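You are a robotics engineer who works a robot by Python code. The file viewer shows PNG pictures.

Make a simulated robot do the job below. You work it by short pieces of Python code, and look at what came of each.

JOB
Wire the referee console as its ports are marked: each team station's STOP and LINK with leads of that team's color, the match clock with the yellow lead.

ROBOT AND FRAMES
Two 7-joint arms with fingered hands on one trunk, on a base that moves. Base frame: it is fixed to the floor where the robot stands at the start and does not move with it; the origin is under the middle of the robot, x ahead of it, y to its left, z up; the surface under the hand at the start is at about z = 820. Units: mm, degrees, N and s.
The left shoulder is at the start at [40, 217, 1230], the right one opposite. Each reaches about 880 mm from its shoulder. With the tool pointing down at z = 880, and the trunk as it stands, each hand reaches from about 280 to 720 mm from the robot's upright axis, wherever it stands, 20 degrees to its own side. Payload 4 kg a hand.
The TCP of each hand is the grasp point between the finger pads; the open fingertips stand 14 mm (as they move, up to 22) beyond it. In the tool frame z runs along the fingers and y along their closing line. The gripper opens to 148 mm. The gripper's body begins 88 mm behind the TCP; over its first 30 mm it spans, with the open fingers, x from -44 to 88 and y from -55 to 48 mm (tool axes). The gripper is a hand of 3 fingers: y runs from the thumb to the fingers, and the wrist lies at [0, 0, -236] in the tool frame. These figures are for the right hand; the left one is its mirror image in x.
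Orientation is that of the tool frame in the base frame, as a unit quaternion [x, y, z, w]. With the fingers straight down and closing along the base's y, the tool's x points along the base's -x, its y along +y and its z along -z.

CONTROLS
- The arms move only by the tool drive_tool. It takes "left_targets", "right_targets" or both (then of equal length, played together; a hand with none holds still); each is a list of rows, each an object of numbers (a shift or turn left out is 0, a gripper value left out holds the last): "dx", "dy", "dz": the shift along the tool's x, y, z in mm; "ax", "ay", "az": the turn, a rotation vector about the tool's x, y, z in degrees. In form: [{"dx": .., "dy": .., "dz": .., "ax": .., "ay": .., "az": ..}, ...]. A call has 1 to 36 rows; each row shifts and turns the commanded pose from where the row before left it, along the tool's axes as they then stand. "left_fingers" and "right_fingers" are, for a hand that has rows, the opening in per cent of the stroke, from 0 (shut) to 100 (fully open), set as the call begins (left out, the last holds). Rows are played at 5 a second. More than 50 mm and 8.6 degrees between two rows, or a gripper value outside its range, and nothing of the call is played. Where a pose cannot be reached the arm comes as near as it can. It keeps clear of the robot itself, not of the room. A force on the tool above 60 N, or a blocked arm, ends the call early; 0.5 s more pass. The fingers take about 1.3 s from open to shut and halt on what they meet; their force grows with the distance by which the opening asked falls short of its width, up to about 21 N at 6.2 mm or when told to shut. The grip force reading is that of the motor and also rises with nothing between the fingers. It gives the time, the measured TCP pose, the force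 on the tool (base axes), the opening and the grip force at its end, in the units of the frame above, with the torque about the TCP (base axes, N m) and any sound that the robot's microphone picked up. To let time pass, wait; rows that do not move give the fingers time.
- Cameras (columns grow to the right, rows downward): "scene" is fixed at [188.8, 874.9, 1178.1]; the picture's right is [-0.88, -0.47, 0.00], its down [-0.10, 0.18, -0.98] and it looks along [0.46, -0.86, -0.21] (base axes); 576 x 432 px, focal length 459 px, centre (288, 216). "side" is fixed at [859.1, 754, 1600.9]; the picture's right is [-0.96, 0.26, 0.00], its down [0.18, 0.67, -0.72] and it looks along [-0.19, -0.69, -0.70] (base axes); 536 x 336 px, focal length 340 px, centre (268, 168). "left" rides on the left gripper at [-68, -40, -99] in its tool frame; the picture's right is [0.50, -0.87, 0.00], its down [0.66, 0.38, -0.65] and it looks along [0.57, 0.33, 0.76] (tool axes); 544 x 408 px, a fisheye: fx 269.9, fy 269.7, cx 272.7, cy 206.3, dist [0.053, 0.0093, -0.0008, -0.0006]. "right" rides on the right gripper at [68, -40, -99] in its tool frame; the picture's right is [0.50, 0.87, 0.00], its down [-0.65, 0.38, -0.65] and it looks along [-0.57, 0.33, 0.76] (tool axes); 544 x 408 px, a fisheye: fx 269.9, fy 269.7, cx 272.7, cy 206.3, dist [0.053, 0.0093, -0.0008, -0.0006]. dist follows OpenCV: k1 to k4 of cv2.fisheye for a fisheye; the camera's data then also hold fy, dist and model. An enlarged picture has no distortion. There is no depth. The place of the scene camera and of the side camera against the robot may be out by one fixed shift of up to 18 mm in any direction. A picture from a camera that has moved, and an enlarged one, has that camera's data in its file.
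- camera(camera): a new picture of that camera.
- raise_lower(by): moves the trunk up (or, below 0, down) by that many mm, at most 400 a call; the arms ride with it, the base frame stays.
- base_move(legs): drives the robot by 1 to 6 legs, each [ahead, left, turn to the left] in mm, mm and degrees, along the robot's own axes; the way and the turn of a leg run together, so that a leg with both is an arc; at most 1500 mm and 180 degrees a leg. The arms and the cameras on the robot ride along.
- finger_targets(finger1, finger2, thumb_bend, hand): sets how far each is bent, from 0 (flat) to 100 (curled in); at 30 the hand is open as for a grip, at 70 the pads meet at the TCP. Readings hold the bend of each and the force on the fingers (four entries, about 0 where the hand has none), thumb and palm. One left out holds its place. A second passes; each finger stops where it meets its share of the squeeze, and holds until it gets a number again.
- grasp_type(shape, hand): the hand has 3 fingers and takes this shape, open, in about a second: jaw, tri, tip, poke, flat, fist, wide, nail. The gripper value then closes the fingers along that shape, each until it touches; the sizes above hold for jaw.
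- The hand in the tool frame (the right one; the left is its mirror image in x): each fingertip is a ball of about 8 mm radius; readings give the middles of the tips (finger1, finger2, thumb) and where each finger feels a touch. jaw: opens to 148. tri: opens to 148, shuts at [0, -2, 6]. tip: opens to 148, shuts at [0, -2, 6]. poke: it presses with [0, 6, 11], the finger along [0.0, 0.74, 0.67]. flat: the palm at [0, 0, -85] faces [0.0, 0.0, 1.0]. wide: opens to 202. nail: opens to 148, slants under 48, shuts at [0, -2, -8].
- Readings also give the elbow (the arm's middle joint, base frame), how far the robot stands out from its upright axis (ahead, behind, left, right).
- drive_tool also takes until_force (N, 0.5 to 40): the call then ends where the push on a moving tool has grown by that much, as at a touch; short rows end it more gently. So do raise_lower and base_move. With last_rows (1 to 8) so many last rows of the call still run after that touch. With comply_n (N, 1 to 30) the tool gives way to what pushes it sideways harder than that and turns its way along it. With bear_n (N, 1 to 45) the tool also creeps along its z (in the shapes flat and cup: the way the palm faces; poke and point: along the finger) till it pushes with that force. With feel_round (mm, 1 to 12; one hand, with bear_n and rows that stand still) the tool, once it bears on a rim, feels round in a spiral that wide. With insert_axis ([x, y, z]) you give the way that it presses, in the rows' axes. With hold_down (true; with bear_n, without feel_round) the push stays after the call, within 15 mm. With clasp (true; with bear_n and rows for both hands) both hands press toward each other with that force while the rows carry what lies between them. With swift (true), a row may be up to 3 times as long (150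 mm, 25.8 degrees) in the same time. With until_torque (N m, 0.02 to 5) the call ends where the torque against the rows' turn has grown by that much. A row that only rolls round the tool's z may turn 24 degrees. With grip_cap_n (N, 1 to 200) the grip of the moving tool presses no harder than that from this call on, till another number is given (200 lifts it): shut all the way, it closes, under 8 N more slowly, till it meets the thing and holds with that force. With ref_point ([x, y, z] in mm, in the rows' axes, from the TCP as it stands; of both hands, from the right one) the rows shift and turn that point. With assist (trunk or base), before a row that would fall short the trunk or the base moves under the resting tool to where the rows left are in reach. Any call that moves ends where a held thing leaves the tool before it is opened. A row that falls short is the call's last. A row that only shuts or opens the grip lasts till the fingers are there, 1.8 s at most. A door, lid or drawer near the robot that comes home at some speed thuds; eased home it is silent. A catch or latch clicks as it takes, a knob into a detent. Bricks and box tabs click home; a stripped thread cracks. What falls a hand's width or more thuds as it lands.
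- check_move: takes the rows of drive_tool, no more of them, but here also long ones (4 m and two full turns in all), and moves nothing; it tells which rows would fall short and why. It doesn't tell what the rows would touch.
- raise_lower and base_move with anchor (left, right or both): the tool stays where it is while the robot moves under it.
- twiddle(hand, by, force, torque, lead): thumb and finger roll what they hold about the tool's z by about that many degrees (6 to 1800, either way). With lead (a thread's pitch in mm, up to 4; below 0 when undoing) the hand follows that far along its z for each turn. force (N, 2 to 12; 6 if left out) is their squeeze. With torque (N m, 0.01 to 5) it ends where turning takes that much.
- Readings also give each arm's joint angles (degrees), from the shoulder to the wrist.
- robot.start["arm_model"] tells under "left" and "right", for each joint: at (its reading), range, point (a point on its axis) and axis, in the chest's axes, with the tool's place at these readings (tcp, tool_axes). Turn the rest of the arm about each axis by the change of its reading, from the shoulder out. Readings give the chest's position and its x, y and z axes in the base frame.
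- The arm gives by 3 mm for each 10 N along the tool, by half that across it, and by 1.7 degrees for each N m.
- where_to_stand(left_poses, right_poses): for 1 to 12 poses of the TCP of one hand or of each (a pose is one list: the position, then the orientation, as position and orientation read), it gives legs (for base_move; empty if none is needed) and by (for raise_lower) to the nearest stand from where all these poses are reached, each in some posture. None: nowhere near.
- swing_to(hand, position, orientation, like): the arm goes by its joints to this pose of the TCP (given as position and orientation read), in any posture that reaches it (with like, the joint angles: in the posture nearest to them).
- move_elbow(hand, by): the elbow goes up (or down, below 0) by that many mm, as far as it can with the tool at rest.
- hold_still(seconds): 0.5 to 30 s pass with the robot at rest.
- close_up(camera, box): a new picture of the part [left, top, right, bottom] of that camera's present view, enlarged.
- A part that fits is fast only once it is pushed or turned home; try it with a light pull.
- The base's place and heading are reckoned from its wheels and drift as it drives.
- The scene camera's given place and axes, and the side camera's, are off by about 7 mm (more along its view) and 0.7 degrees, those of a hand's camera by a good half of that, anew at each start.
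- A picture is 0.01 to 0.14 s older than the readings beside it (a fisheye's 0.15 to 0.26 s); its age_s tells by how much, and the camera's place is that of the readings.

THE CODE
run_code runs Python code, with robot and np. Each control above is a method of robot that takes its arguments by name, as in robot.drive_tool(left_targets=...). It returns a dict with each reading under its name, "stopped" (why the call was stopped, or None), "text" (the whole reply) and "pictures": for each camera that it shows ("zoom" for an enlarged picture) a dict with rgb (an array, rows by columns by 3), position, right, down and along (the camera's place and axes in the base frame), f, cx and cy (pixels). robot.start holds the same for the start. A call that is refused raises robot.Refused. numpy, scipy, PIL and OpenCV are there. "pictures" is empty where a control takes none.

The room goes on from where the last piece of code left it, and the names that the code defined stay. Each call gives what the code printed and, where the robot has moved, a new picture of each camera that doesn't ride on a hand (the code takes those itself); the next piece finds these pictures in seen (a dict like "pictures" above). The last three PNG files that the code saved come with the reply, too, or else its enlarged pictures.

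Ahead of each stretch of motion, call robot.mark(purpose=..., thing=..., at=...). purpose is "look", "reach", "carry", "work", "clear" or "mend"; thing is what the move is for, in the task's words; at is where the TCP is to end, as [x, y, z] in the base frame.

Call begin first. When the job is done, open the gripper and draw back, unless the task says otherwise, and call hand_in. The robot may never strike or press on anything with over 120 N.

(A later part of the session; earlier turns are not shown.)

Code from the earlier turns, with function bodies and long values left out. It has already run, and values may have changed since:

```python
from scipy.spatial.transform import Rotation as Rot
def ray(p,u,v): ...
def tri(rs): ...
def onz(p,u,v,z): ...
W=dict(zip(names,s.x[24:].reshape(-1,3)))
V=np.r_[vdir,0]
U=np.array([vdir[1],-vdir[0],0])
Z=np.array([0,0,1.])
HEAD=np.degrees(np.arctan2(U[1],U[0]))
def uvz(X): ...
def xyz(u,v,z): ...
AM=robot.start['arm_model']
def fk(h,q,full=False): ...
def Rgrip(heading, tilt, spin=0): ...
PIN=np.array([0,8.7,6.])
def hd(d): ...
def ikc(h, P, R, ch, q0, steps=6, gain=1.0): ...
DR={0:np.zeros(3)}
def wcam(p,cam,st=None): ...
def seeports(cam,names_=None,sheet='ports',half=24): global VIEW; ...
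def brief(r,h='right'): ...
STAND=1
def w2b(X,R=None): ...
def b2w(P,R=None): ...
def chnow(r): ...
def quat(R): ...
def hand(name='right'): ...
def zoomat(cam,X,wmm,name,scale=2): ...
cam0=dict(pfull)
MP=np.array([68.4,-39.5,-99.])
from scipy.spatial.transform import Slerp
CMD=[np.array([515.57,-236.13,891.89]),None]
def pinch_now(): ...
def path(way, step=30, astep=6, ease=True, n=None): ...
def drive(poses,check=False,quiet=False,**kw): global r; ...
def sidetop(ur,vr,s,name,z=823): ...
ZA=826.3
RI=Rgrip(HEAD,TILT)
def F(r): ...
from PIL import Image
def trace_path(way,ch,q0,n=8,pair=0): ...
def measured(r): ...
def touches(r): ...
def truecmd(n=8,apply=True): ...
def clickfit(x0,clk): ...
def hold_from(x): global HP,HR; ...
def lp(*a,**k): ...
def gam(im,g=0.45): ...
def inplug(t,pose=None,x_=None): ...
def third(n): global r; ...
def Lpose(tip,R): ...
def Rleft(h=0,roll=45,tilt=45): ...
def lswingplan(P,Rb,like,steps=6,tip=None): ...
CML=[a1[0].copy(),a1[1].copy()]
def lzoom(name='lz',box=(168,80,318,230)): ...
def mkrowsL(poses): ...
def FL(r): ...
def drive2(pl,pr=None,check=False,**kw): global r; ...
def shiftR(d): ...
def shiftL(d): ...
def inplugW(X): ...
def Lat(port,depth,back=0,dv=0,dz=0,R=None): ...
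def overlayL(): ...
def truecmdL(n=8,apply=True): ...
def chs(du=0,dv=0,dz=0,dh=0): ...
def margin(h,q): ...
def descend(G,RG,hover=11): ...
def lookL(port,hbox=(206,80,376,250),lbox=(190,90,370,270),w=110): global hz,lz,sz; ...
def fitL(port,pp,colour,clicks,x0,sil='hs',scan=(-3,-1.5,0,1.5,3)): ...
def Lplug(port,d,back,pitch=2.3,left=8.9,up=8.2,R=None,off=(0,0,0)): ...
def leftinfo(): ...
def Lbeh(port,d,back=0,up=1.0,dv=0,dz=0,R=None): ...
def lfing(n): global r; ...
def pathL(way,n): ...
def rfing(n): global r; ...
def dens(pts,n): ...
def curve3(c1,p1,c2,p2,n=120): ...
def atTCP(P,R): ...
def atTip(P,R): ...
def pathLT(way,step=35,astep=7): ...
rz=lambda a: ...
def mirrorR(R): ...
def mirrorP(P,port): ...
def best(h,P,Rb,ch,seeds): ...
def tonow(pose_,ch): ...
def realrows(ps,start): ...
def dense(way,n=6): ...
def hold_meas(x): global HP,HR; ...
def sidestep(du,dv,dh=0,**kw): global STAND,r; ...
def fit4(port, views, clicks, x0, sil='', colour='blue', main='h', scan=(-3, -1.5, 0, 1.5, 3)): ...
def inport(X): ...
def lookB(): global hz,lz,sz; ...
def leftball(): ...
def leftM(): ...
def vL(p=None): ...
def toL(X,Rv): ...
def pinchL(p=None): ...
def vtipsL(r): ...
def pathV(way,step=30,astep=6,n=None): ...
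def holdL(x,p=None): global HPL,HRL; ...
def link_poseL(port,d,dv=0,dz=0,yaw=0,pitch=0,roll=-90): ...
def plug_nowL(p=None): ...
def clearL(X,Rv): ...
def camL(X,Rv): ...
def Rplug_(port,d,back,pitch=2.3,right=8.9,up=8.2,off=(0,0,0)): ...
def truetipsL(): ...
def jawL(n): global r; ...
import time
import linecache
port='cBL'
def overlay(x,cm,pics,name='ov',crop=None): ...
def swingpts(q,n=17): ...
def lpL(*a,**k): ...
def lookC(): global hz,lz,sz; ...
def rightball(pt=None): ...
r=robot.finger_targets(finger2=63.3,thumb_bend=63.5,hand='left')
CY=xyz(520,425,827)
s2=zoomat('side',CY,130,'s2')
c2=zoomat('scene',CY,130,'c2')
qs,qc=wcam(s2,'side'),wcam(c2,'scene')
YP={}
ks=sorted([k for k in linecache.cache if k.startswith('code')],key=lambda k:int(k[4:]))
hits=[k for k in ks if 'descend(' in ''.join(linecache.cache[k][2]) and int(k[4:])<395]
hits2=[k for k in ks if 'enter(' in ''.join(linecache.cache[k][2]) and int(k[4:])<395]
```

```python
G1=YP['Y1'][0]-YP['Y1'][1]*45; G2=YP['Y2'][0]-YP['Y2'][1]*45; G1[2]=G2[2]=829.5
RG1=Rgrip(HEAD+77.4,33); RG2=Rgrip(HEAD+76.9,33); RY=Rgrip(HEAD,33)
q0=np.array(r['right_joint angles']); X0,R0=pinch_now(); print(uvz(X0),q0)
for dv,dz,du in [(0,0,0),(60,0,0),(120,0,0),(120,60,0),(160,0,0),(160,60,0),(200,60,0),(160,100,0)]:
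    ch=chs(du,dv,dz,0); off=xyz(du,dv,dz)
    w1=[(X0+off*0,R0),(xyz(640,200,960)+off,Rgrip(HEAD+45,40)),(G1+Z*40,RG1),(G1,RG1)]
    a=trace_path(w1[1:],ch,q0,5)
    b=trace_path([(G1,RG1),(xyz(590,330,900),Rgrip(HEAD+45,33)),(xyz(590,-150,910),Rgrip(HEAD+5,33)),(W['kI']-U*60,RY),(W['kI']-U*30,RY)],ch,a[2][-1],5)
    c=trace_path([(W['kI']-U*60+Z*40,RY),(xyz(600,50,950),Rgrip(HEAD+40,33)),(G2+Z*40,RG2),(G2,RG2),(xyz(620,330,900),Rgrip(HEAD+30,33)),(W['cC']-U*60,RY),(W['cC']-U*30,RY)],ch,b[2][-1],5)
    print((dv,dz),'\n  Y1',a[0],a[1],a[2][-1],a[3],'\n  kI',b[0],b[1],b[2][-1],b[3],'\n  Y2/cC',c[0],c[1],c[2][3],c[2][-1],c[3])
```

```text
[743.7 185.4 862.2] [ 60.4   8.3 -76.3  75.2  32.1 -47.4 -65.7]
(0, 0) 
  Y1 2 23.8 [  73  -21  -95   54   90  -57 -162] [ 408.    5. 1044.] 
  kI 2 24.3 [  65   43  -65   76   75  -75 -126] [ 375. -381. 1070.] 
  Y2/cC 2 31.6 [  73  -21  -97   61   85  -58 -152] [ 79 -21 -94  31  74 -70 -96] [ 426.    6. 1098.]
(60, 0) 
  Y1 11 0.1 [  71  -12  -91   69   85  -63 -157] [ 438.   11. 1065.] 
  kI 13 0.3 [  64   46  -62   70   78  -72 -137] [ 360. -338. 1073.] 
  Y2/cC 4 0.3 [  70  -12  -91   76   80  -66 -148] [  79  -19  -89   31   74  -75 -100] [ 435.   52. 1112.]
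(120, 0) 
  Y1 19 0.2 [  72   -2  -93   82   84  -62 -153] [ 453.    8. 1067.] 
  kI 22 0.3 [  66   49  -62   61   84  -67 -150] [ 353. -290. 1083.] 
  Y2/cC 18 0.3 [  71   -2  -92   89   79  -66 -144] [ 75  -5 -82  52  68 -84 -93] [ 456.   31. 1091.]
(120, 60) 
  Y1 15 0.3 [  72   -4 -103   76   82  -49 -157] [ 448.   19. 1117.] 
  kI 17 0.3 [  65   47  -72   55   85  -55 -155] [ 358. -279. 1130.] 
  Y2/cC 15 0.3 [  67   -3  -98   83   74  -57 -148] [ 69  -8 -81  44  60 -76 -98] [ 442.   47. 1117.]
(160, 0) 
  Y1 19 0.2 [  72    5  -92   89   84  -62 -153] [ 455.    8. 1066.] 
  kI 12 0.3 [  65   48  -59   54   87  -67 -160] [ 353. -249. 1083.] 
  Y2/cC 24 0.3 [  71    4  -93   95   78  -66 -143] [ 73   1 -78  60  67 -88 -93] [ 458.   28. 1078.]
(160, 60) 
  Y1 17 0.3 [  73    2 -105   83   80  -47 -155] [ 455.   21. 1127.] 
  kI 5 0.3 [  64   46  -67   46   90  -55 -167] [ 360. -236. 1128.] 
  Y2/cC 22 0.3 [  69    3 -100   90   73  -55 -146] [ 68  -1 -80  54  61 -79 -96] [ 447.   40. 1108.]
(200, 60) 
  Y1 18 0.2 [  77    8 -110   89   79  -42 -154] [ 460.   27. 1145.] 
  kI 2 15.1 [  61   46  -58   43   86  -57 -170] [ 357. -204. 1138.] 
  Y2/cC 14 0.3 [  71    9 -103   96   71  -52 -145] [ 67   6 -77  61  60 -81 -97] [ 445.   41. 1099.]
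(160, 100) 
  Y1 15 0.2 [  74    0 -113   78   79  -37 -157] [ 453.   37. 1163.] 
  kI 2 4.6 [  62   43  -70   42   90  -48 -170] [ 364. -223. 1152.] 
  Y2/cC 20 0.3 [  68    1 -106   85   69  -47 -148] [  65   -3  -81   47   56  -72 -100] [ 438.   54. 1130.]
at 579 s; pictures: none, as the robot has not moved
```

```python
ch1=chs(0,120,0,0); ch0=chnow(r)
def segd(p0,p1,a,b):
    t=np.linspace(0,1,25)[:,None]; A=p0+(p1-p0)*t; d=b-a; s=np.clip(((A-a)@d)/(d@d),0,1)[:,None]; return np.linalg.norm(A-(a+s*d),axis=1).min()
camS=wcam(seen['scene'],'scene')['position']; camT=wcam(seen['side'],'side')['position']; print(uvz(camS),uvz(camT))
def armpts(h,q,ch):
    p,Rt,pts,_=fk(h,q,True); f=lambda X:b2w(ch[0]+ch[1]@X); return f(pts[1]),f(pts[3]),f(pts[5]),f(p)
ql0=np.array(r['left_joint angles']); res=[]; rg_=np.random.default_rng(0)
for i in range(4000):
    q=ql0+rg_.uniform([-60,-30,-20,-30,-30,-20,-60],[10,30,70,30,30,50,-10])
    if margin('left',q)<12: continue
    sh,el,wr,tc=armpts('left',q,ch1); T=uvz(tc); E=uvz(el); Wr=uvz(wr)
    if T[2]<960 or Wr[2]<980 or E[2]<930 or max(T[1],Wr[1])>720 or E[1]>640 or T[0]>560: continue
    los=min(segd(c,t_,a,b)-rad for c in (camS,camT) for t_ in (G1,W['cC']-U*20,W['kI']-U*20) for a,b,rad in ((sh,el,70),(el,wr,65),(wr,tc,70)))
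    cl_=min(segd(a,b,c,d) for a,b in ((el,wr),(wr,tc)) for c,d in ((G1+Z*40,G1+xyz(-25,-130,240)),(G1+xyz(20,40,100),G1+xyz(-25,-130,240))))-150
    res.append((min(los,30)+min(cl_,80)*0.7-0.25*np.abs(q-ql0).sum(),los,cl_,q,T,Wr,E))
res.sort(key=lambda t:-t[0])
for t in res[:6]: print(round(t[0]),round(t[1]),round(t[2]),t[3].round(),t[4].round(),t[5].round(),t[6].round())
```

```text
[ -12.   893.3 1163.4] [ 670.5  925.8 1598.6]
-23 -44 75 [ 43.  21.  27. 129.  75. -64. 157.] [ 558.  520. 1362.] [ 380.  586. 1223.] [349. 542. 949.]
-25 -41 146 [ 46.  37.  11. 125.  86. -43. 120.] [ 535.  453. 1409.] [ 398.  581. 1267.] [ 328.  625. 1000.]
-29 -33 62 [ 41.  17.  19. 129. 104. -47. 158.] [ 490.  415. 1385.] [ 408.  544. 1205.] [349. 516. 934.]
-31 -50 164 [ 46.  38.  31. 120. 104. -93. 135.] [ 551.  569. 1330.] [ 346.  675. 1281.] [ 318.  639. 1005.]
-34 -42 65 [ 47.  19.  49. 132.  78. -87. 148.] [ 507.  656. 1341.] [ 310.  647. 1214.] [362. 539. 961.]
-36 -57 126 [ 42.  29.  42. 119.  82. -72. 136.] [ 547.  682. 1345.] [ 345.  696. 1223.] [324. 596. 963.]
at 579 s; pictures: none, as the robot has not moved
```

```python
res=[]
for i in range(9000):
    q=ql0+rg_.uniform([-75,-25,-20,-35,-40,-20,-50],[0,20,50,30,40,50,-10])
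    if margin('left',q)<12: continue
    sh,el,wr,tc=armpts('left',q,ch1); T=uvz(tc); E=uvz(el); Wr=uvz(wr)
    if T[2]<930 or T[2]>1150 or (Wr[2]<960 and Wr[0]>270) or (E[2]<930 and E[0]>250) or max(T[1],Wr[1])>680 or E[1]>640 or E[1]<530 or T[0]>520 or T[0]<340: continue
    los=[min(segd(c,t_,a,b)-rad for a,b,rad in ((sh,el,70),(el,wr,65),(wr,tc,60))) for c in (camS,camT) for t_ in (G1,W['cC']-U*20,W['kI']-U*20)]
    cl_=min(segd(a,b,c,d) for a,b in ((el,wr),(wr,tc)) for c,d in ((G1+Z*40,G1+xyz(-25,-130,240)),(G1+xyz(20,40,100),G1+xyz(-25,-130,240))))-130
    if cl_<25: continue
    res.append((sum(min(l,10) for l in los)*0.5+min(cl_,80)*0.5-0.15*np.abs(q-ql0).sum(),np.round(los),cl_,q,T,Wr,E))
res.sort(key=lambda t:-t[0]); print(len(res))
for t in res[:8]: print(round(t[0]),t[1],round(t[2]),t[3].round(),t[4].round(),t[5].round(),t[6].round())
```

```text
0
at 579 s; pictures: none, as the robot has not moved
```

```python
from scipy.optimize import minimize
def parkinfo(q):
    sh,el,wr,tc=armpts('left',q,ch1)
    los=[min(segd(c,t_,a,b)-rad for a,b,rad in ((sh,el,70),(el,wr,65),(wr,tc,60))) for c in (camS,camT) for t_ in (G1,W['cC']-U*20,W['kI']-U*20)]
    cl_=min(segd(a,b,c,d) for a,b in ((el,wr),(wr,tc)) for c,d in ((G1+Z*40,G1+xyz(-25,-130,240)),(G1+xyz(20,40,100),G1+xyz(-25,-130,240))))-130
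    return np.array(los),cl_,uvz(tc),uvz(wr),uvz(el)
def pcost(q):
    los,cl_,T,Wr,E=parkinfo(q); h=lambda v:max(v,0)
    c=0.002*np.sum((q-ql0)**2)+0.35*np.sum(np.maximum(5-los,0)*[1,0.6,0.6,3,3,3])+h(60-cl_)+h(950-T[2])+0.3*h(T[2]-1120)+h(max(T[1],Wr[1])-680)+h(E[1]-640)+h(520-E[1])+h(T[0]-540)+h(330-T[0])
    c+=h(min(970-Wr[2],Wr[0]-260))+h(min(950-E[2],E[0]-250))+5*h(14-min((q-np.array(AM['left']['range'])[:,0]).min(),(np.array(AM['left']['range'])[:,1]-q).min()))
    return c
out=[]
for s_ in ([0,30,0,120,76,-90,150],[-20,30,0,130,60,-90,150],[20,30,20,120,76,-120,150],[-10,25,10,110,100,-60,140]):
    o=minimize(pcost,np.array(s_,float),method='Powell',options=dict(maxfev=900,xtol=0.5,ftol=0.01)); out.append(o.x); print(round(o.fun),o.x.round(),[np.round(v) for v in parkinfo(o.x)])
```

```text
53 [ -3. 134.  -1. 126. 105. -61. 159.] [array([176., 108., 140.,  43., 200., 249.]), np.float64(150.0), array([ 488.,  637., 1120.]), array([ 381.,  566., 1318.]), array([ 142.,  662., 1428.])]
43 [-19.  39.  15. 130.   7. -49. 158.] [array([-37., -10.,  55.,  82., 257., 389.]), np.float64(77.0), array([524., 649., 950.]), array([300., 583., 983.]), array([ 36., 633., 905.])]
30 [  12.   28.   27.  130.   71. -119.  158.] [array([-27., -37.,  38.,  59., 236., 360.]), np.float64(61.0), array([540., 632., 951.]), array([ 356.,  602., 1095.]), array([190., 579., 871.])]
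21 [-26.  25.   9. 129. 143. -72. 157.] [array([ 43., 104.,  20., 186., 365., 400.]), np.float64(61.0), array([330., 305., 950.]), array([257., 524., 901.]), array([-19., 552., 868.])]
at 579 s; pictures: none, as the robot has not moved
```

```python
qpark=np.array([-24,27,12,126,135,-66,155.]); print([np.round(v) for v in parkinfo(qpark)])
def fkpose(h,q,ch):
    p,Rt,pts,_=fk(h,q,True); return ch[0]+ch[1]@p,ch[1]@Rt
P0l,R0l=fkpose('left',ql0,ch0); dP=CML[0]-P0l; dR=CML[1]@R0l.T; print(dP,np.degrees(Rot.from_matrix(dR).magnitude()))
nL=20; t=np.arange(1,nL+1)/nL; t=0.45*t+0.55*(3*t**2-2*t**3)
pl=[]
for s_ in t:
    P_,R_=fkpose('left',ql0*(1-s_)+qpark*s_,ch0); pl.append((P_+dP,dR@R_))
X0,R0=pinch_now(); HOV1=G1-YP['Y1'][1]*8+Z*48
SR=Slerp([0,1],Rot.from_matrix([R0,RG1]))
pr=path([(X0+xyz(-6,-4,20),R0),(X0+xyz(-35,-10,62),R0),(xyz(630,190,940),SR(0.4).as_matrix()),(HOV1-V*120+Z*10,RG1)],step=26,astep=6.5); print(len(pr))
pr=[tuple(CMD)]*2+pr; n=max(len(pr),len(pl)); pr+=[pr[-1]]*(n-len(pr)); pl+=[pl[-1]]*(n-len(pl))
q=np.array(r['right_joint angles']); ql=ql0.copy()
for i,(a_,b_) in enumerate(zip(pl,pr)):
    q,e,el=ikc('right',*b_,ch0,q,2); ql,e2,_=ikc('left',*a_,ch0,ql,0)
    A=armpts('left',ql,ch0); B=armpts('right',q,ch0)
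    dmin=min(segd(A[j],A[j+1],B[k],B[k+1]) for j in (1,2) for k in (1,2))
    if i%2==0 or i==n-1: print(i,'L',uvz(A[3]).round(),uvz(A[2]).round(),uvz(A[1]).round(),'R',uvz(B[3]).round(),q.round().astype(int),round(e,1),'dist',round(dmin))
drive2(pl,pr,check=True)
```

```text
[array([ 15.,  81.,  33., 128., 315., 378.]), np.float64(13.0), array([380., 343., 927.]), array([273., 552., 908.]), array([ -4., 567., 871.])]
[ 2.6 -1.  -2.7] 0.33534851444243885
22
0 L [682. 267. 967.] [ 520.  376. 1100.] [311. 449. 929.] R [746. 178. 870.] [ 61   8 -78  74  32 -46 -65] 0.2 dist 138
2 L [658. 251. 947.] [ 508.  378. 1078.] [292. 449. 915.] R [743. 175. 880.] [ 62   9 -78  76  34 -48 -65] 0.2 dist 119
4 L [625. 232. 927.] [ 491.  383. 1050.] [266. 450. 899.] R [729. 172. 909.] [ 63  11 -76  83  37 -54 -62] 0.0 dist 110
6 L [585. 216. 910.] [ 468.  389. 1019.] [233. 451. 882.] R [707. 168. 933.] [ 65  14 -76  91  40 -61 -60] 0.0 dist 124
8 L [543. 204. 901.] [440. 396. 989.] [194. 451. 868.] R [684. 169. 941.] [ 66  16 -76  95  46 -60 -72] 0.1 dist 143
10 L [502. 198. 898.] [407. 404. 962.] [152. 449. 858.] R [658. 176. 947.] [ 69  17 -78  98  53 -59 -84] 0.1 dist 159
12 L [465. 198. 901.] [373. 411. 940.] [110. 445. 852.] R [633. 187. 949.] [ 71  17 -80 100  61 -58 -97] 0.2 dist 171
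14 L [433. 204. 907.] [339. 419. 924.] [ 70. 440. 851.] R [610. 200. 947.] [  73   16  -82   99   69  -59 -110] 0.2 dist 177
16 L [407. 212. 915.] [308. 425. 914.] [ 36. 435. 853.] R [587. 218. 939.] [  75   13  -83   98   76  -62 -122] 0.0 dist 176
18 L [389. 220. 922.] [285. 430. 908.] [ 10. 430. 858.] R [566. 237. 928.] [  75    9  -83   96   81  -66 -132] 0.1 dist 171
20 L [383. 223. 925.] [276. 432. 907.] [  1. 428. 859.] R [548. 256. 915.] [  75    5  -84   93   85  -69 -140] 0.1 dist 159
22 L [383. 223. 925.] [276. 432. 907.] [  1. 428. 859.] R [535. 272. 902.] [  74    1  -84   89   87  -73 -147] 0.0 dist 147
23 L [383. 223. 925.] [276. 432. 907.] [  1. 428. 859.] R [530. 278. 897.] [  74    0  -84   88   88  -73 -149] 0.3 dist 143
check: every row is in reach
left fingertips at the last pose, as now bent (base frame): [[404.0, 180.0, 940.0], [405.0, 126.0, 927.0], [435.0, 145.0, 943.0]]
right fingertips at the last pose, as now bent (base frame): [[594.0, 147.0, 887.0], [561.0, 162.0, 887.0], [560.0, 118.0, 917.0]]
at 579 s; pictures: scene, side
```

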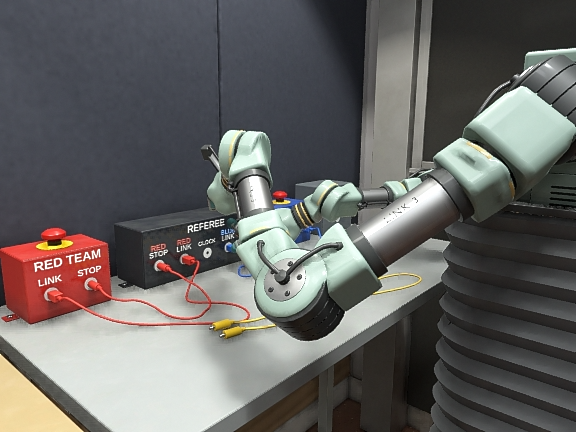

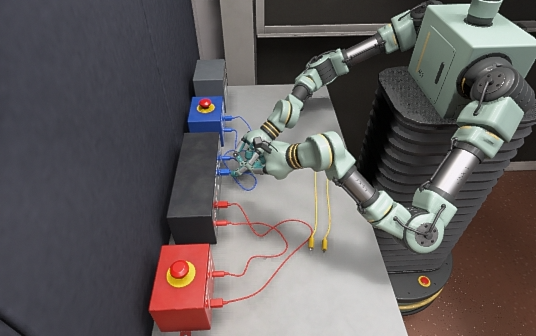

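```python
RP=[armpts('right',np.array(q_,float),ch1) for q_ in ([72,-2,-93,82,84,-62,-153],[71,-2,-92,89,79,-66,-144],[75,-5,-82,52,68,-84,-93])]
def parkinfo(q):
    sh,el,wr,tc=armpts('left',q,ch1)
    los=[min(segd(c,t_,a,b)-rad for a,b,rad in ((sh,el,70),(el,wr,65),(wr,tc,60))) for c in (camS,camT) for t_ in (G1,W['cC']-U*20,W['kI']-U*20)]
    cl_=min(segd(a,b,B[k],B[k+1]) for a,b in ((el,wr),(wr,tc)) for B in RP for k in (1,2))-130
    return np.array(los),cl_,uvz(tc),uvz(wr),uvz(el)
def pcost(q):
    los,cl_,T,Wr,E=parkinfo(q); h=lambda v:max(v,0)
    c=0.002*np.sum((q-ql0)**2)+0.5*np.sum(np.maximum(8-los,0)*[1,0.6,0.6,3,3,3])+h(85-cl_)+h(970-T[2])+0.3*h(T[2]-1250)+h(max(T[1],Wr[1])-680)+h(E[1]-640)+h(540-E[1])+h(T[0]-540)+h(350-T[0])+h(E[2]-1100)
    c+=h(min(970-Wr[2],Wr[0]-260))+h(min(950-E[2],E[0]-250))+5*h(14-min((q-np.array(AM['left']['range'])[:,0]).min(),(np.array(AM['left']['range'])[:,1]-q).min()))
    return c
out=[]
for s_ in ([25,25,0,130,76,-84,150],[15,25,-5,130,100,-60,150],[35,25,0,130,76,-100,155],[5,30,0,130,130,-70,150]):
    o=minimize(pcost,np.array(s_,float),method='Nelder-Mead',options=dict(maxfev=700,initial_simplex=np.vstack([s_,np.array(s_)+np.eye(7)*8]))); out.append(o.x); print(round(o.fun),o.x.round(),[np.round(v) for v in parkinfo(o.x)])
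```

```text
46 [ 22.  22.  34. 130. 109. -95. 128.] [array([-30., -33.,  16.,  58., 133., 175.]), np.float64(85.0), array([ 540.,  470., 1135.]), array([ 354.,  614., 1127.]), array([246., 551., 878.])]
29 [ 21.  22.  13. 130. 110. -44. 150.] [array([-11., -19.,  18., 115., 203., 136.]), np.float64(85.0), array([ 519.,  382., 1246.]), array([ 402.,  533., 1109.]), array([250., 540., 874.])]
57 [  65.   38.   17.  130.   90. -149.  106.] [array([ 58.,  -5.,  -4.,  50., 108., 114.]), np.float64(204.0), array([ 540.,  650., 1338.]), array([ 313.,  589., 1355.]), array([ 369.,  631., 1085.])]
42 [ 15.  21.  21. 130. 141. -55. 128.] [array([-16., -24.,  37., 130., 252., 210.]), np.float64(85.0), array([ 447.,  393., 1232.]), array([ 379.,  562., 1082.]), array([212., 540., 858.])]
at 579 s; pictures: none, as the robot has not moved
```

```python
qpark=np.array([10,21,17,131,141,-55,130.]); print([np.round(v) for v in parkinfo(qpark)])
Pk,Rk=fkpose('left',qpark,ch0)
a2=lswingplan(Pk,Rk,qpark,0)
B=armpts('right',np.array(r['right_joint angles']),ch0); dm=[]
for s_ in np.linspace(0,1,9):
    A=armpts('left',ql0*(1-s_)+qpark*s_,ch0); dm.append(round(min(segd(A[j],A[j+1],B[k],B[k+1]) for j in (1,2) for k in (1,2))))
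print(dm)
if min(dm)>110:
    robot.mark(purpose='clear',thing='left hand away from the console',at=list(map(float,Pk)))
    r=robot.swing_to(hand='left',position=list(map(float,Pk)),orientation=quat(Rk),like=list(map(float,qpark))); CML[:]=[Pk,Rk]; brief(r,'left'); print(uvz(b2w(np.array(r['left_elbow']))),r['right_finger forces'])
    pr=path([(X0+xyz(-6,-4,20),R0),(X0+xyz(-35,-10,62),R0),(xyz(630,190,940),SR(0.4).as_matrix()),(HOV1-V*120+Z*6,RG1)],step=28,astep=7); print(len(pr))
    robot.mark(purpose='reach',thing='yellow lead, first plug',at=list(map(float,w2b(G1-RG1@PIN,RG1)[0])))
    drive(pr); print(r['stands out'])
    sz=zoomat('side',W['cBL']-U*50-V*25,170,'sz')
```

```text
[array([ -8., -24.,  40., 130., 257., 217.]), np.float64(49.0), array([ 444.,  370., 1200.]), array([ 374.,  544., 1058.]), array([188., 537., 850.])]
q [ 10.  21.  17. 131. 141. -55. 130.] 0.0 elbow [188. 417. 850.]
   tcp [687 273 978] cam [ 669  326 1092] wrist [ 520  375 1110] elbow [312 484 959]
   tcp [661 236 997] cam [ 647  308 1101] wrist [ 506  377 1105] elbow [301 476 942]
   tcp [ 632  209 1022] cam [ 623  297 1113] wrist [ 491  381 1099] elbow [289 468 926]
   tcp [ 602  193 1053] cam [ 597  294 1129] wrist [ 475  387 1093] elbow [276 460 911]
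   tcp [ 570  187 1085] cam [ 569  299 1144] wrist [ 457  394 1087] elbow [261 451 896]
   tcp [ 539  191 1118] cam [ 541  311 1159] wrist [ 439  401 1080] elbow [245 443 883]
   tcp [ 507  205 1149] cam [ 512  329 1172] wrist [ 419  409 1072] elbow [227 434 871]
   tcp [ 476  225 1177] cam [ 482  351 1181] wrist [ 397  417 1065] elbow [208 426 859]
   tcp [ 444  250 1200] cam [ 451  376 1187] wrist [ 374  424 1058] elbow [188 417 850]
[146, 131, 129, 138, 157, 186, 224, 267, 312]
t 583.2 stop None P [ 489.6  149.9 1201.6] uvz [ 444.3  254.6 1201.6] F [0.2, 0.5, -0.1] T [0.02, 0.04, 0.01] q [  76.   78. -101.  132.   43.   63.  159.] base [74.9, 48.2, -12.4]
   bend [100.0, 63.0, 58.0] ff [0.0, 0.0, 0.0, 0.1, 0.1, 0.0] tips [[18.4, -11.3, -45.0], [18.0, 9.6, 5.6], [-0.2, -23.2, -3.3]] grip 0.0
[ 198.6  625.7 1144.7] [0.0, 0.1, 0.0, 0.0, 0.0, 0.0]
20
t 587.7 stop None P [580.  161.6 894. ] uvz [529.8 286.  894. ] F [-0.7, 0.8, -1.0] T [-0.01, 0.02, -0.01] q [  87.   -1. -102.   88.   92.  -54. -148.] base [74.9, 48.2, -12.4]
   bend [63.0, 63.0, 100.0] ff [0.0, 0.0, 0.1, 0.0, 0.1, 0.0] tips [[18.8, 10.6, 6.4], [-17.9, 10.4, 5.4], [-0.1, 28.5, -38.7]] grip 0.1
   > right joints allow a turn about the tool's z of: [320.0, -20.0]
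   pinch uvz [528.7 276.9 884.3] meas-cmd [0.1 2.2 0.7] rot [-0.1 -0.   0.1]
[554.0, 276.0, 639.0, 276.0]
at 588 s; pictures: scene, side, sz.png
```

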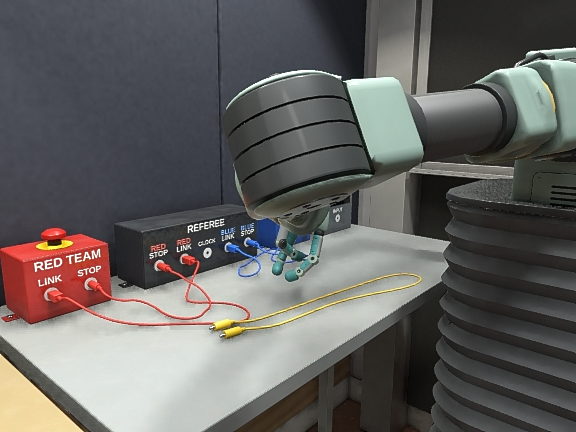

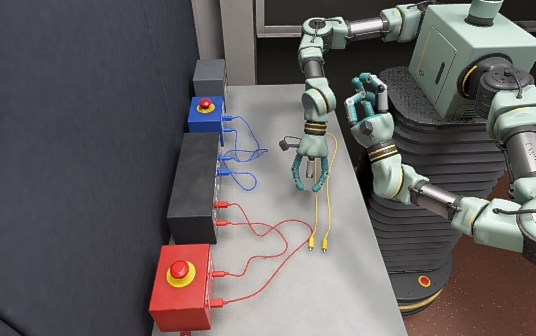

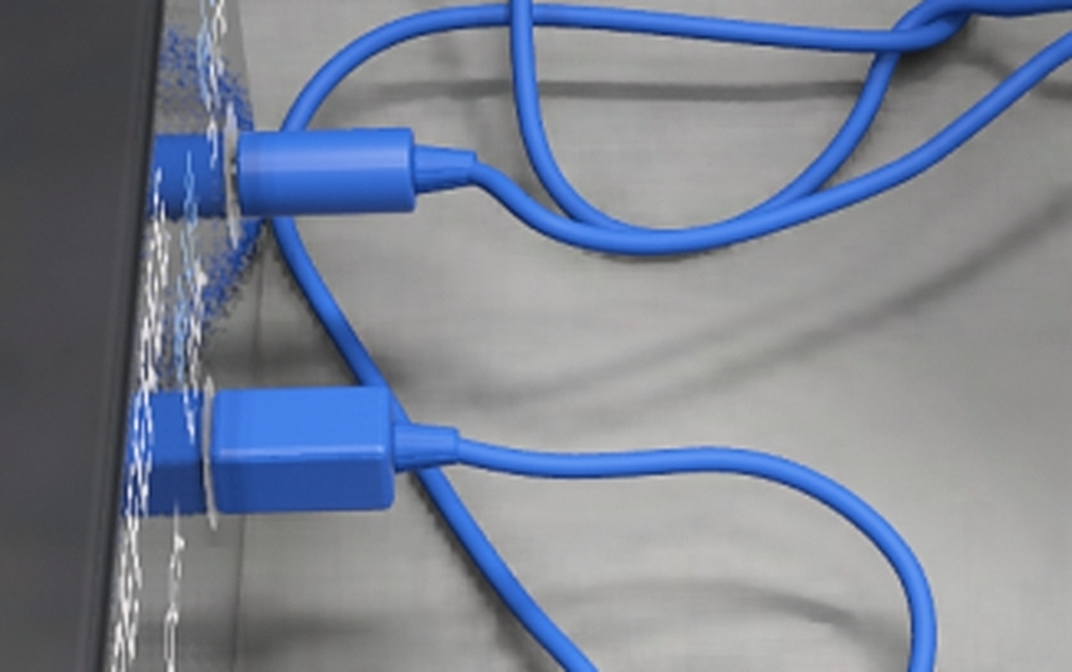

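```python
sidestep(0,120,0); brief(r); truecmd(); time.sleep(0.3)
hp=hand('h'); hz=zoomat('right',G1+YP['Y1'][1]*15-U*12,110,'hz'); cz=zoomat('scene',G1+Z*25,130,'cz')
```

```text
leg [  1.1 120.    0. ] stopped None base [101.3 167.7 -12.5] t 589.9
meas-cmd right [ 2.8  1.2 -0.3] [-0.  -0.1 -0.1] left [ 1.9 -1.1  0.7]
t 589.9 stop None P [608.7 278.2 894.4] uvz [532.  406.1 894.4] F [-0.4, 0.0, 0.6] T [-0.01, 0.02, 0.01] q [  87.   -1. -102.   88.   92.  -54. -148.] base [101.3, 167.7, -12.5]
   bend [63.0, 63.0, 100.0] ff [0.0, 0.1, 0.0, 0.1, 0.0, 0.1] tips [[18.8, 10.6, 6.4], [-17.9, 10.4, 5.4], [-0.1, 28.5, -38.7]] grip 0.1
   true cmd - CMD [0.6 1.3 0.1] sd 0.28
at 590 s; pictures: scene, side, h.png, hz.png, cz.png
```

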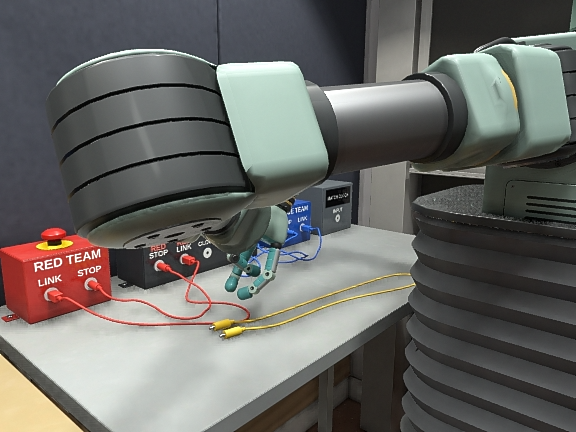

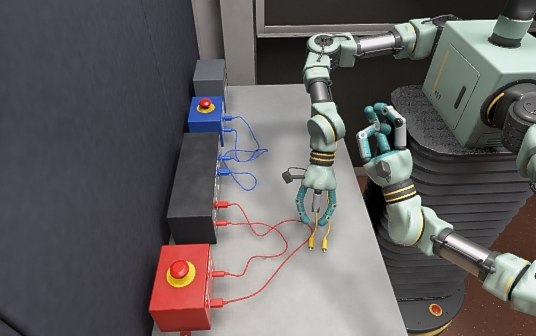

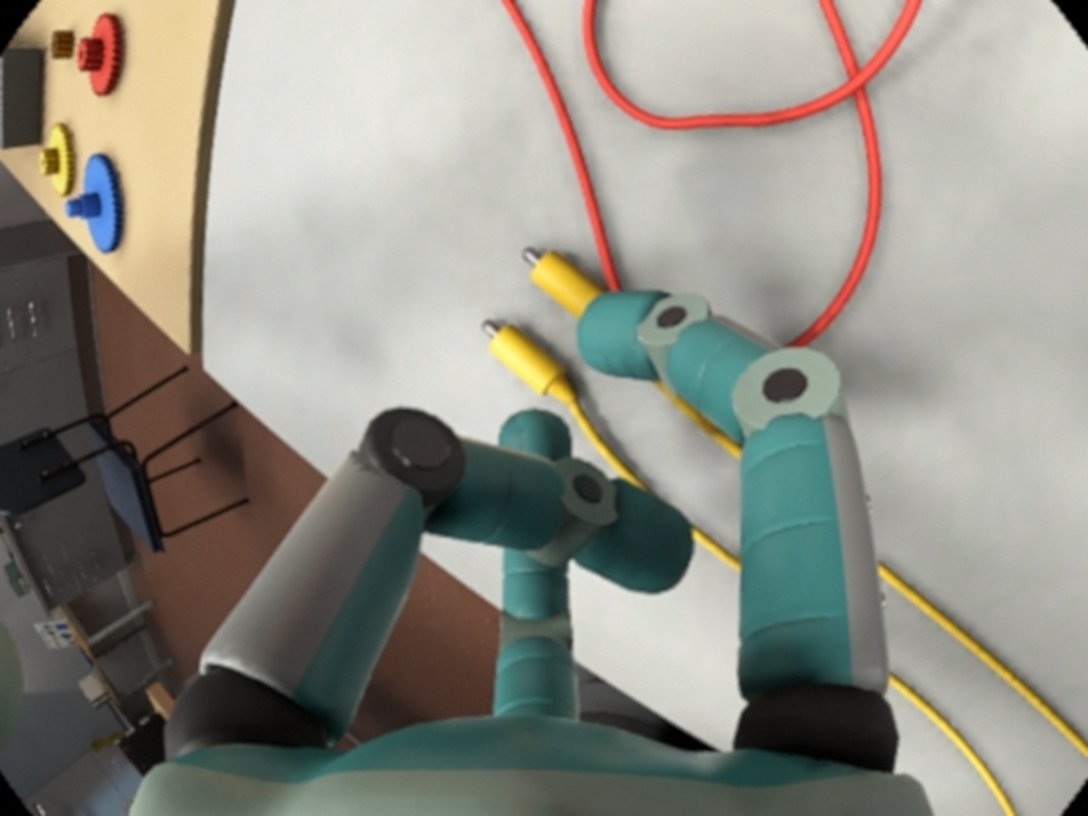

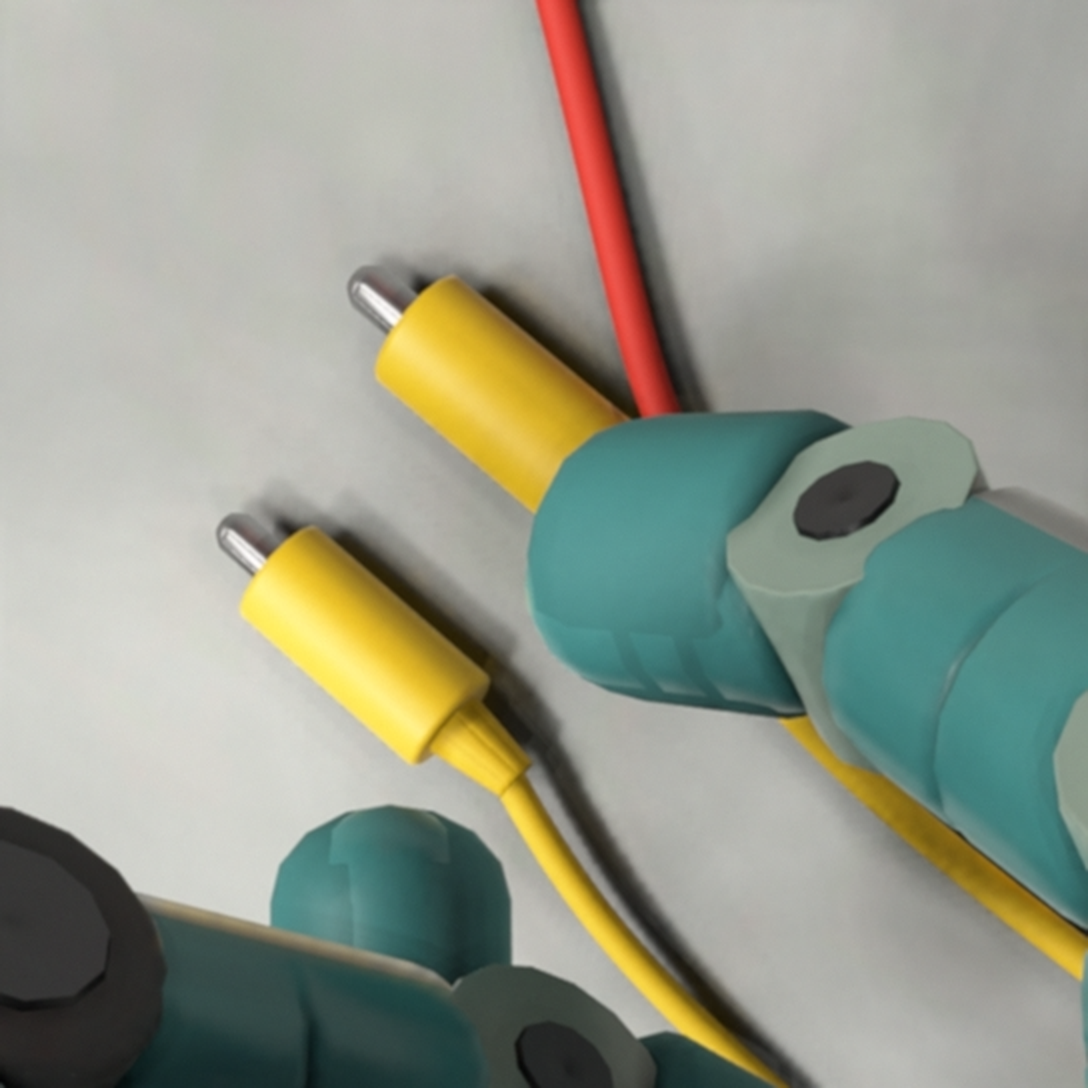

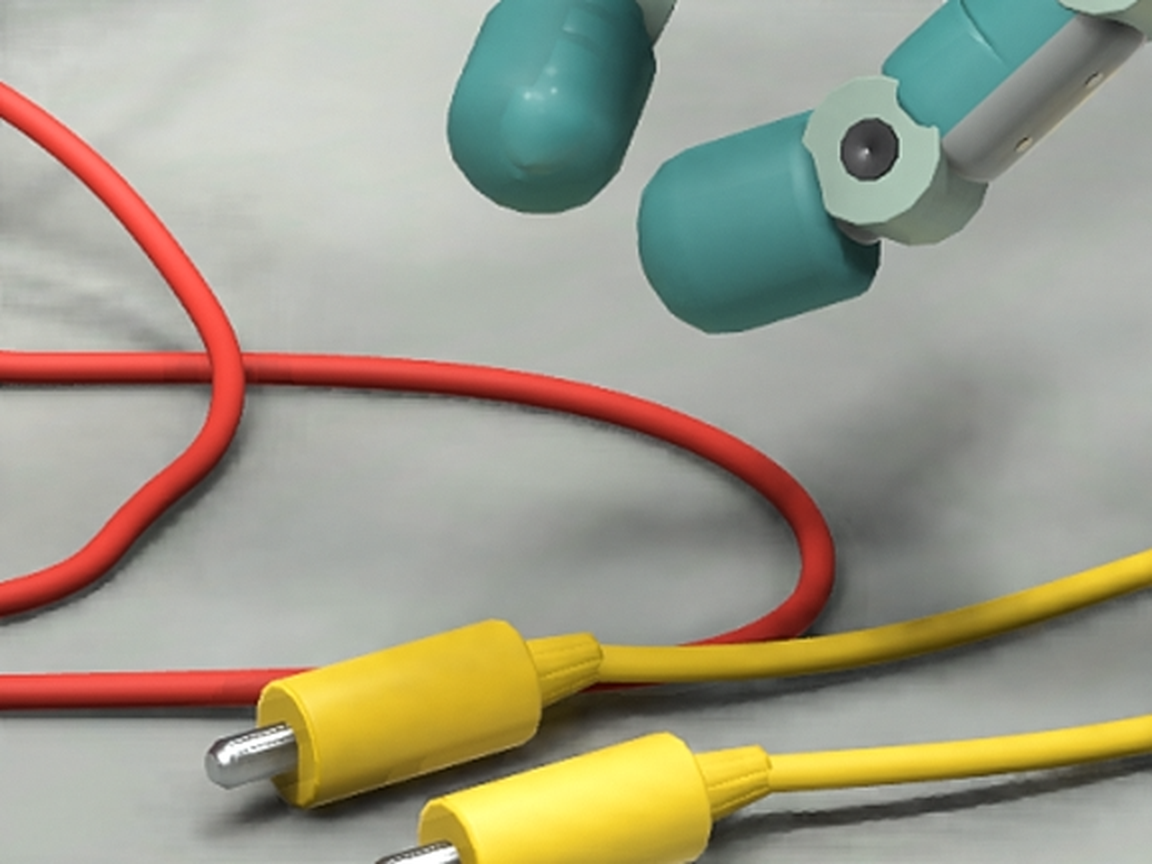

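```python
truecmdL(); seeports('left',half=34,sheet='pl')
def yres():
    q=wcam(hz,'right')
    for nm,px,X in (('Y1 tip',(357,275),YP['Y1'][0]),('Y2 tip',(225,522),YP['Y2'][0]),('Y2 rear',(518,781),YP['Y2'][0]-YP['Y2'][1]*46.7)):
        print(nm,uvz(onz(q,*px,X[2])-X).round(1))
yres()
pf=robot.camera(camera='left')['pictures']['left']; Image.fromarray(pf['rgb']).resize((1088,816)).save('l.png')
```

```text
true left cmd - CML [ 1.5 -0.9 -0. ] sd 0.26
left [('kI', [3.49, 1.89], (90, 12.16))]
Y1 tip [0.8 2.3 0. ]
Y2 tip [1. 2. 0.]
Y2 rear [1.8 1.5 0. ]
at 590 s; pictures: scene, side, pl.png, l.png
```

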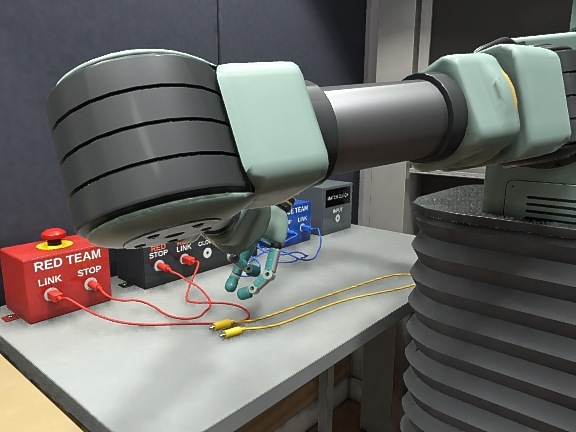

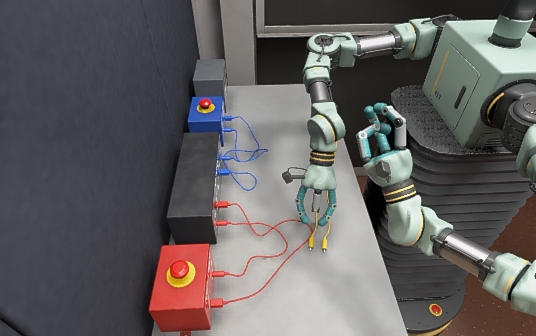

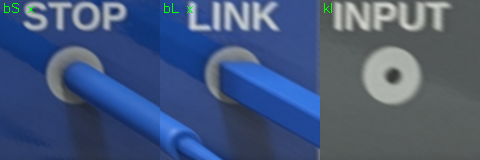

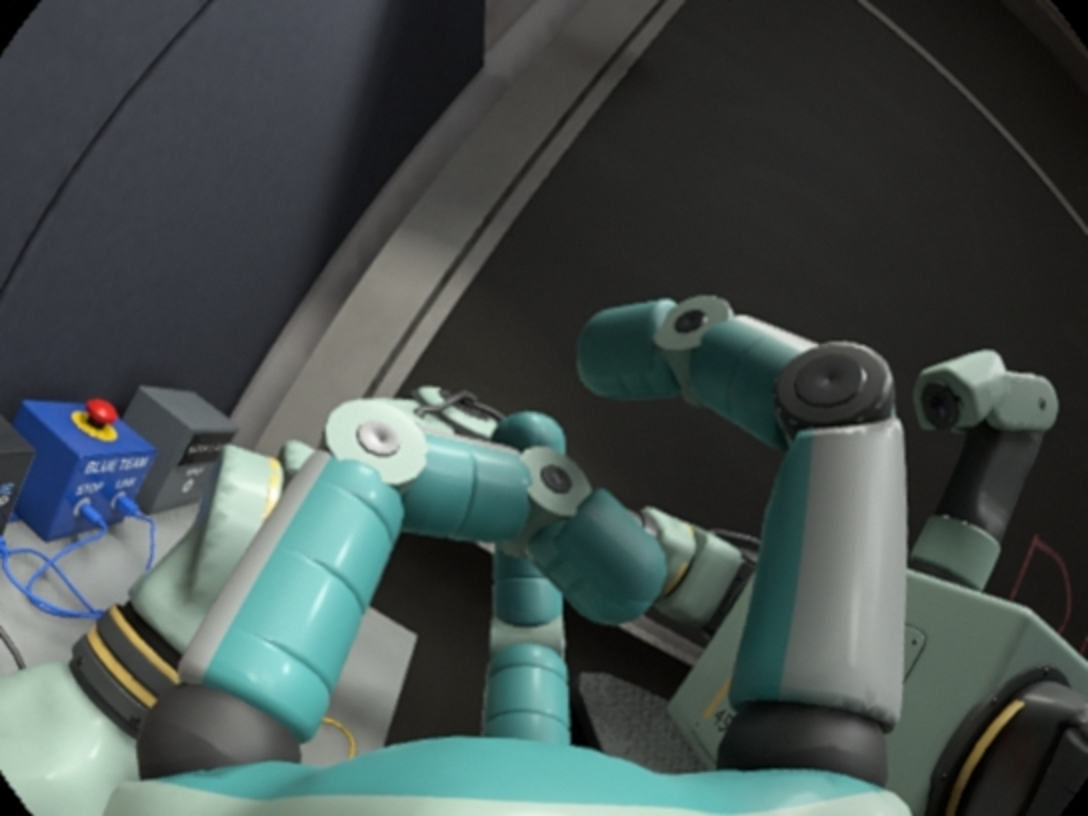

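```python
DR[STAND][:2]-=(U*1.1+V*1.8)[:2]; yres()
MR=np.array([0,4.0,6.3])
def gripat(T,a,RG,z,back=45.0,lat=0):
    M=T-a*back+np.cross(Z,a)*lat; M[2]=z; return M-RG@MR+RG@PIN
T1,a1=YP['Y1']; a1=a1*[1,1,0]; a1/=np.linalg.norm(a1)
GG=gripat(T1,a1,RG1,830.0); print(uvz(GG))
ps=path([(GG+Z*13,RG1)],step=12); ps+=[ps[-1]]
drive(ps,quiet=True); rfing(66.3); time.sleep(0.3)
def lookY(C,w=70):
    global hz,sz,cz
    hz=zoomat('right',C,w,'hz'); sz=zoomat('side',C,w+30,'sz'); cz=zoomat('scene',C+Z*5,w+15,'cz')
lookY(T1-a1*32)
```

```text
Y1 tip [-0.3  0.5  0. ]
Y2 tip [-0.1  0.2  0. ]
Y2 rear [ 0.7 -0.3  0. ]
[530.  398.6 827.7]
Traceback (most recent call last):
  File "code416", line 8, in <module>
    drive(ps,quiet=True); rfing(66.3); time.sleep(0.3)
    ~~~~~^^^^^^^^^^^^^^^
  File "code29", line 37, in drive
    Pm,Rm=measured(r)
          ~~~~~~~~^^^
  File "code125", line 11, in measured
    P,R=_measured(r); return P,R@SP
        ~~~~~~~~~^^^
  File "code29", line 8, in measured
    Rm=Rot.from_matrix([Rc,R]).mean().as_matrix(); Pc=p['position']-Rm@MP
       ~~~~~~~~~~~~~~~^^^^^^^^
ValueError: setting an array element with a sequence. The requested array has an inhomogeneous shape after 2 dimensions. The detected shape was (2, 3) + inhomogeneous part.
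at 591 s; pictures: scene, side
```

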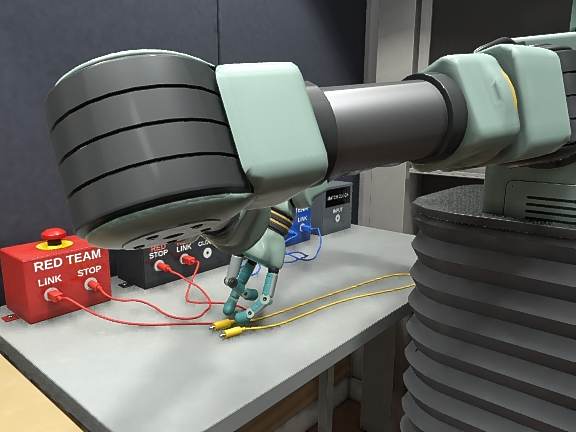

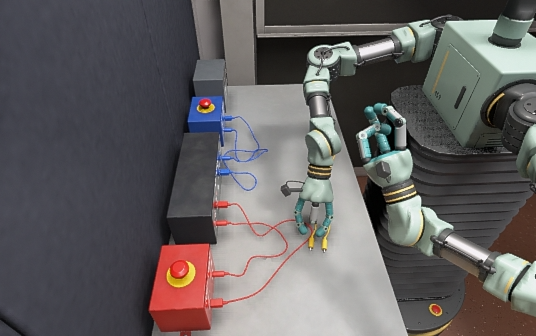

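```python
CMD[:]=ps[-1]; MB=np.array([0,4.0,6.3])
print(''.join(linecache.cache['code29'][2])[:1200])
import re
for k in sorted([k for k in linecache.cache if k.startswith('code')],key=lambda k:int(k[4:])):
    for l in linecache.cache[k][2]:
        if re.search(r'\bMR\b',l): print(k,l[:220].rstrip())
```

```text
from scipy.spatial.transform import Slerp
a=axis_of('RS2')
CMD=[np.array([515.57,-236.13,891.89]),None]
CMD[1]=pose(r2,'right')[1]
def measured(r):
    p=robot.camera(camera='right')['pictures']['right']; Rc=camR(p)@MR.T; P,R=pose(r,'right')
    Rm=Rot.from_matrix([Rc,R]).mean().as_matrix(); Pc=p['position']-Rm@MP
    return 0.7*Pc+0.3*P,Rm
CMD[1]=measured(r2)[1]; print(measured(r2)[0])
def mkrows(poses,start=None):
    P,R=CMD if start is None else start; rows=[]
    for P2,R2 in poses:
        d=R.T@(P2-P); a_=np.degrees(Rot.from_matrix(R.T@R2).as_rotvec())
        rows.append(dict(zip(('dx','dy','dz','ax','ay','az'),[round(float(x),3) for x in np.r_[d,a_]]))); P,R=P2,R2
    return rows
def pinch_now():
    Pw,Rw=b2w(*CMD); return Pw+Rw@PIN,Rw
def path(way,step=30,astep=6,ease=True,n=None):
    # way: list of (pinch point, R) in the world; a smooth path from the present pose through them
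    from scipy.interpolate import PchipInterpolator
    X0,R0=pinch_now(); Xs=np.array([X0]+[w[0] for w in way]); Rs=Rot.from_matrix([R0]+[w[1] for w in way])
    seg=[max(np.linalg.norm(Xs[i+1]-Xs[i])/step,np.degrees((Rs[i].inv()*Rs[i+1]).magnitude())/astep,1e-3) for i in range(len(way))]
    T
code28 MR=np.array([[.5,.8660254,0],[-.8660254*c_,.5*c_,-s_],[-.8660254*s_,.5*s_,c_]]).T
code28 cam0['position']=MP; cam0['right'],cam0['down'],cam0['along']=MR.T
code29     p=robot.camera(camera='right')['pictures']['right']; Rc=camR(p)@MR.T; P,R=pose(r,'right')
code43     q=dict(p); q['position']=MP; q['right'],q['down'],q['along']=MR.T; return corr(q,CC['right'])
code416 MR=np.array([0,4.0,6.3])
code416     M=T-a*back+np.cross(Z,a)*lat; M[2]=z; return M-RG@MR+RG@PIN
at 591 s; pictures: none, as the robot has not moved
```

```python
src=linecache.cache['code28'][2]; i=[j for j,l in enumerate(src) if l.startswith('MR=')][0]; print(''.join(src[max(0,i-3):i+2]))
MR=np.array([cam0['right'],cam0['down'],cam0['along']]).T; print(np.round(MR.T,4).tolist(),MP)
def gripat(T,a,RG,z,back=45.0,lat=0):
    M=T-a*back+np.cross(Z,a)*lat; M[2]=z; return M-RG@MB+RG@PIN
Pm,Rm=measured(r); print('meas-cmd',uvz(Pm-CMD[0]),np.degrees(Rot.from_matrix(Rm@CMD[1].T).as_rotvec()),r['right_ft_force'])
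if np.linalg.norm(Pm-CMD[0])<4:
    rfing(66.3); truecmd(); time.sleep(0.3)
    def lookY(C,w=70):
        global hz,sz,cz
        hz=zoomat('right',C,w,'hz'); sz=zoomat('side',C,w+30,'sz'); cz=zoomat('scene',C+Z*5,w+15,'cz')
    lookY(T1-a1*32)
```

```text
MP=np.array([68.4,-39.5,-99.]); s_,c_=0.654,np.sqrt(1-0.654**2)
MR=np.array([[.5,.8660254,0],[-.8660254*c_,.5*c_,-s_],[-.8660254*s_,.5*s_,c_]]).T
cam0['position']=MP; cam0['right'],cam0['down'],cam0['along']=MR.T

[[0.5, 0.866, 0.0], [-0.6551, 0.3782, -0.654], [-0.5664, 0.327, 0.7565]] [ 68.4 -39.5 -99. ]
meas-cmd [ 1.6 -0.1 -0.2] [-0.1  0.  -0.2] [-0.5, -0.5, -0.3]
   t 592.3 [66.0, 66.0, 100.0] [[12.2, 8.1, 6.1], [-13.9, 8.3, 5.8]] ff [0.0, 0.1, 0.1, 0.1, 0.0, 0.0]
   force u,v,z [-0.1 -0.   0. ]
   true cmd - CMD [ 0.6 -0.1 -0.1] sd 0.29
at 592 s; pictures: scene, side, hz.png, sz.png, cz.png
```

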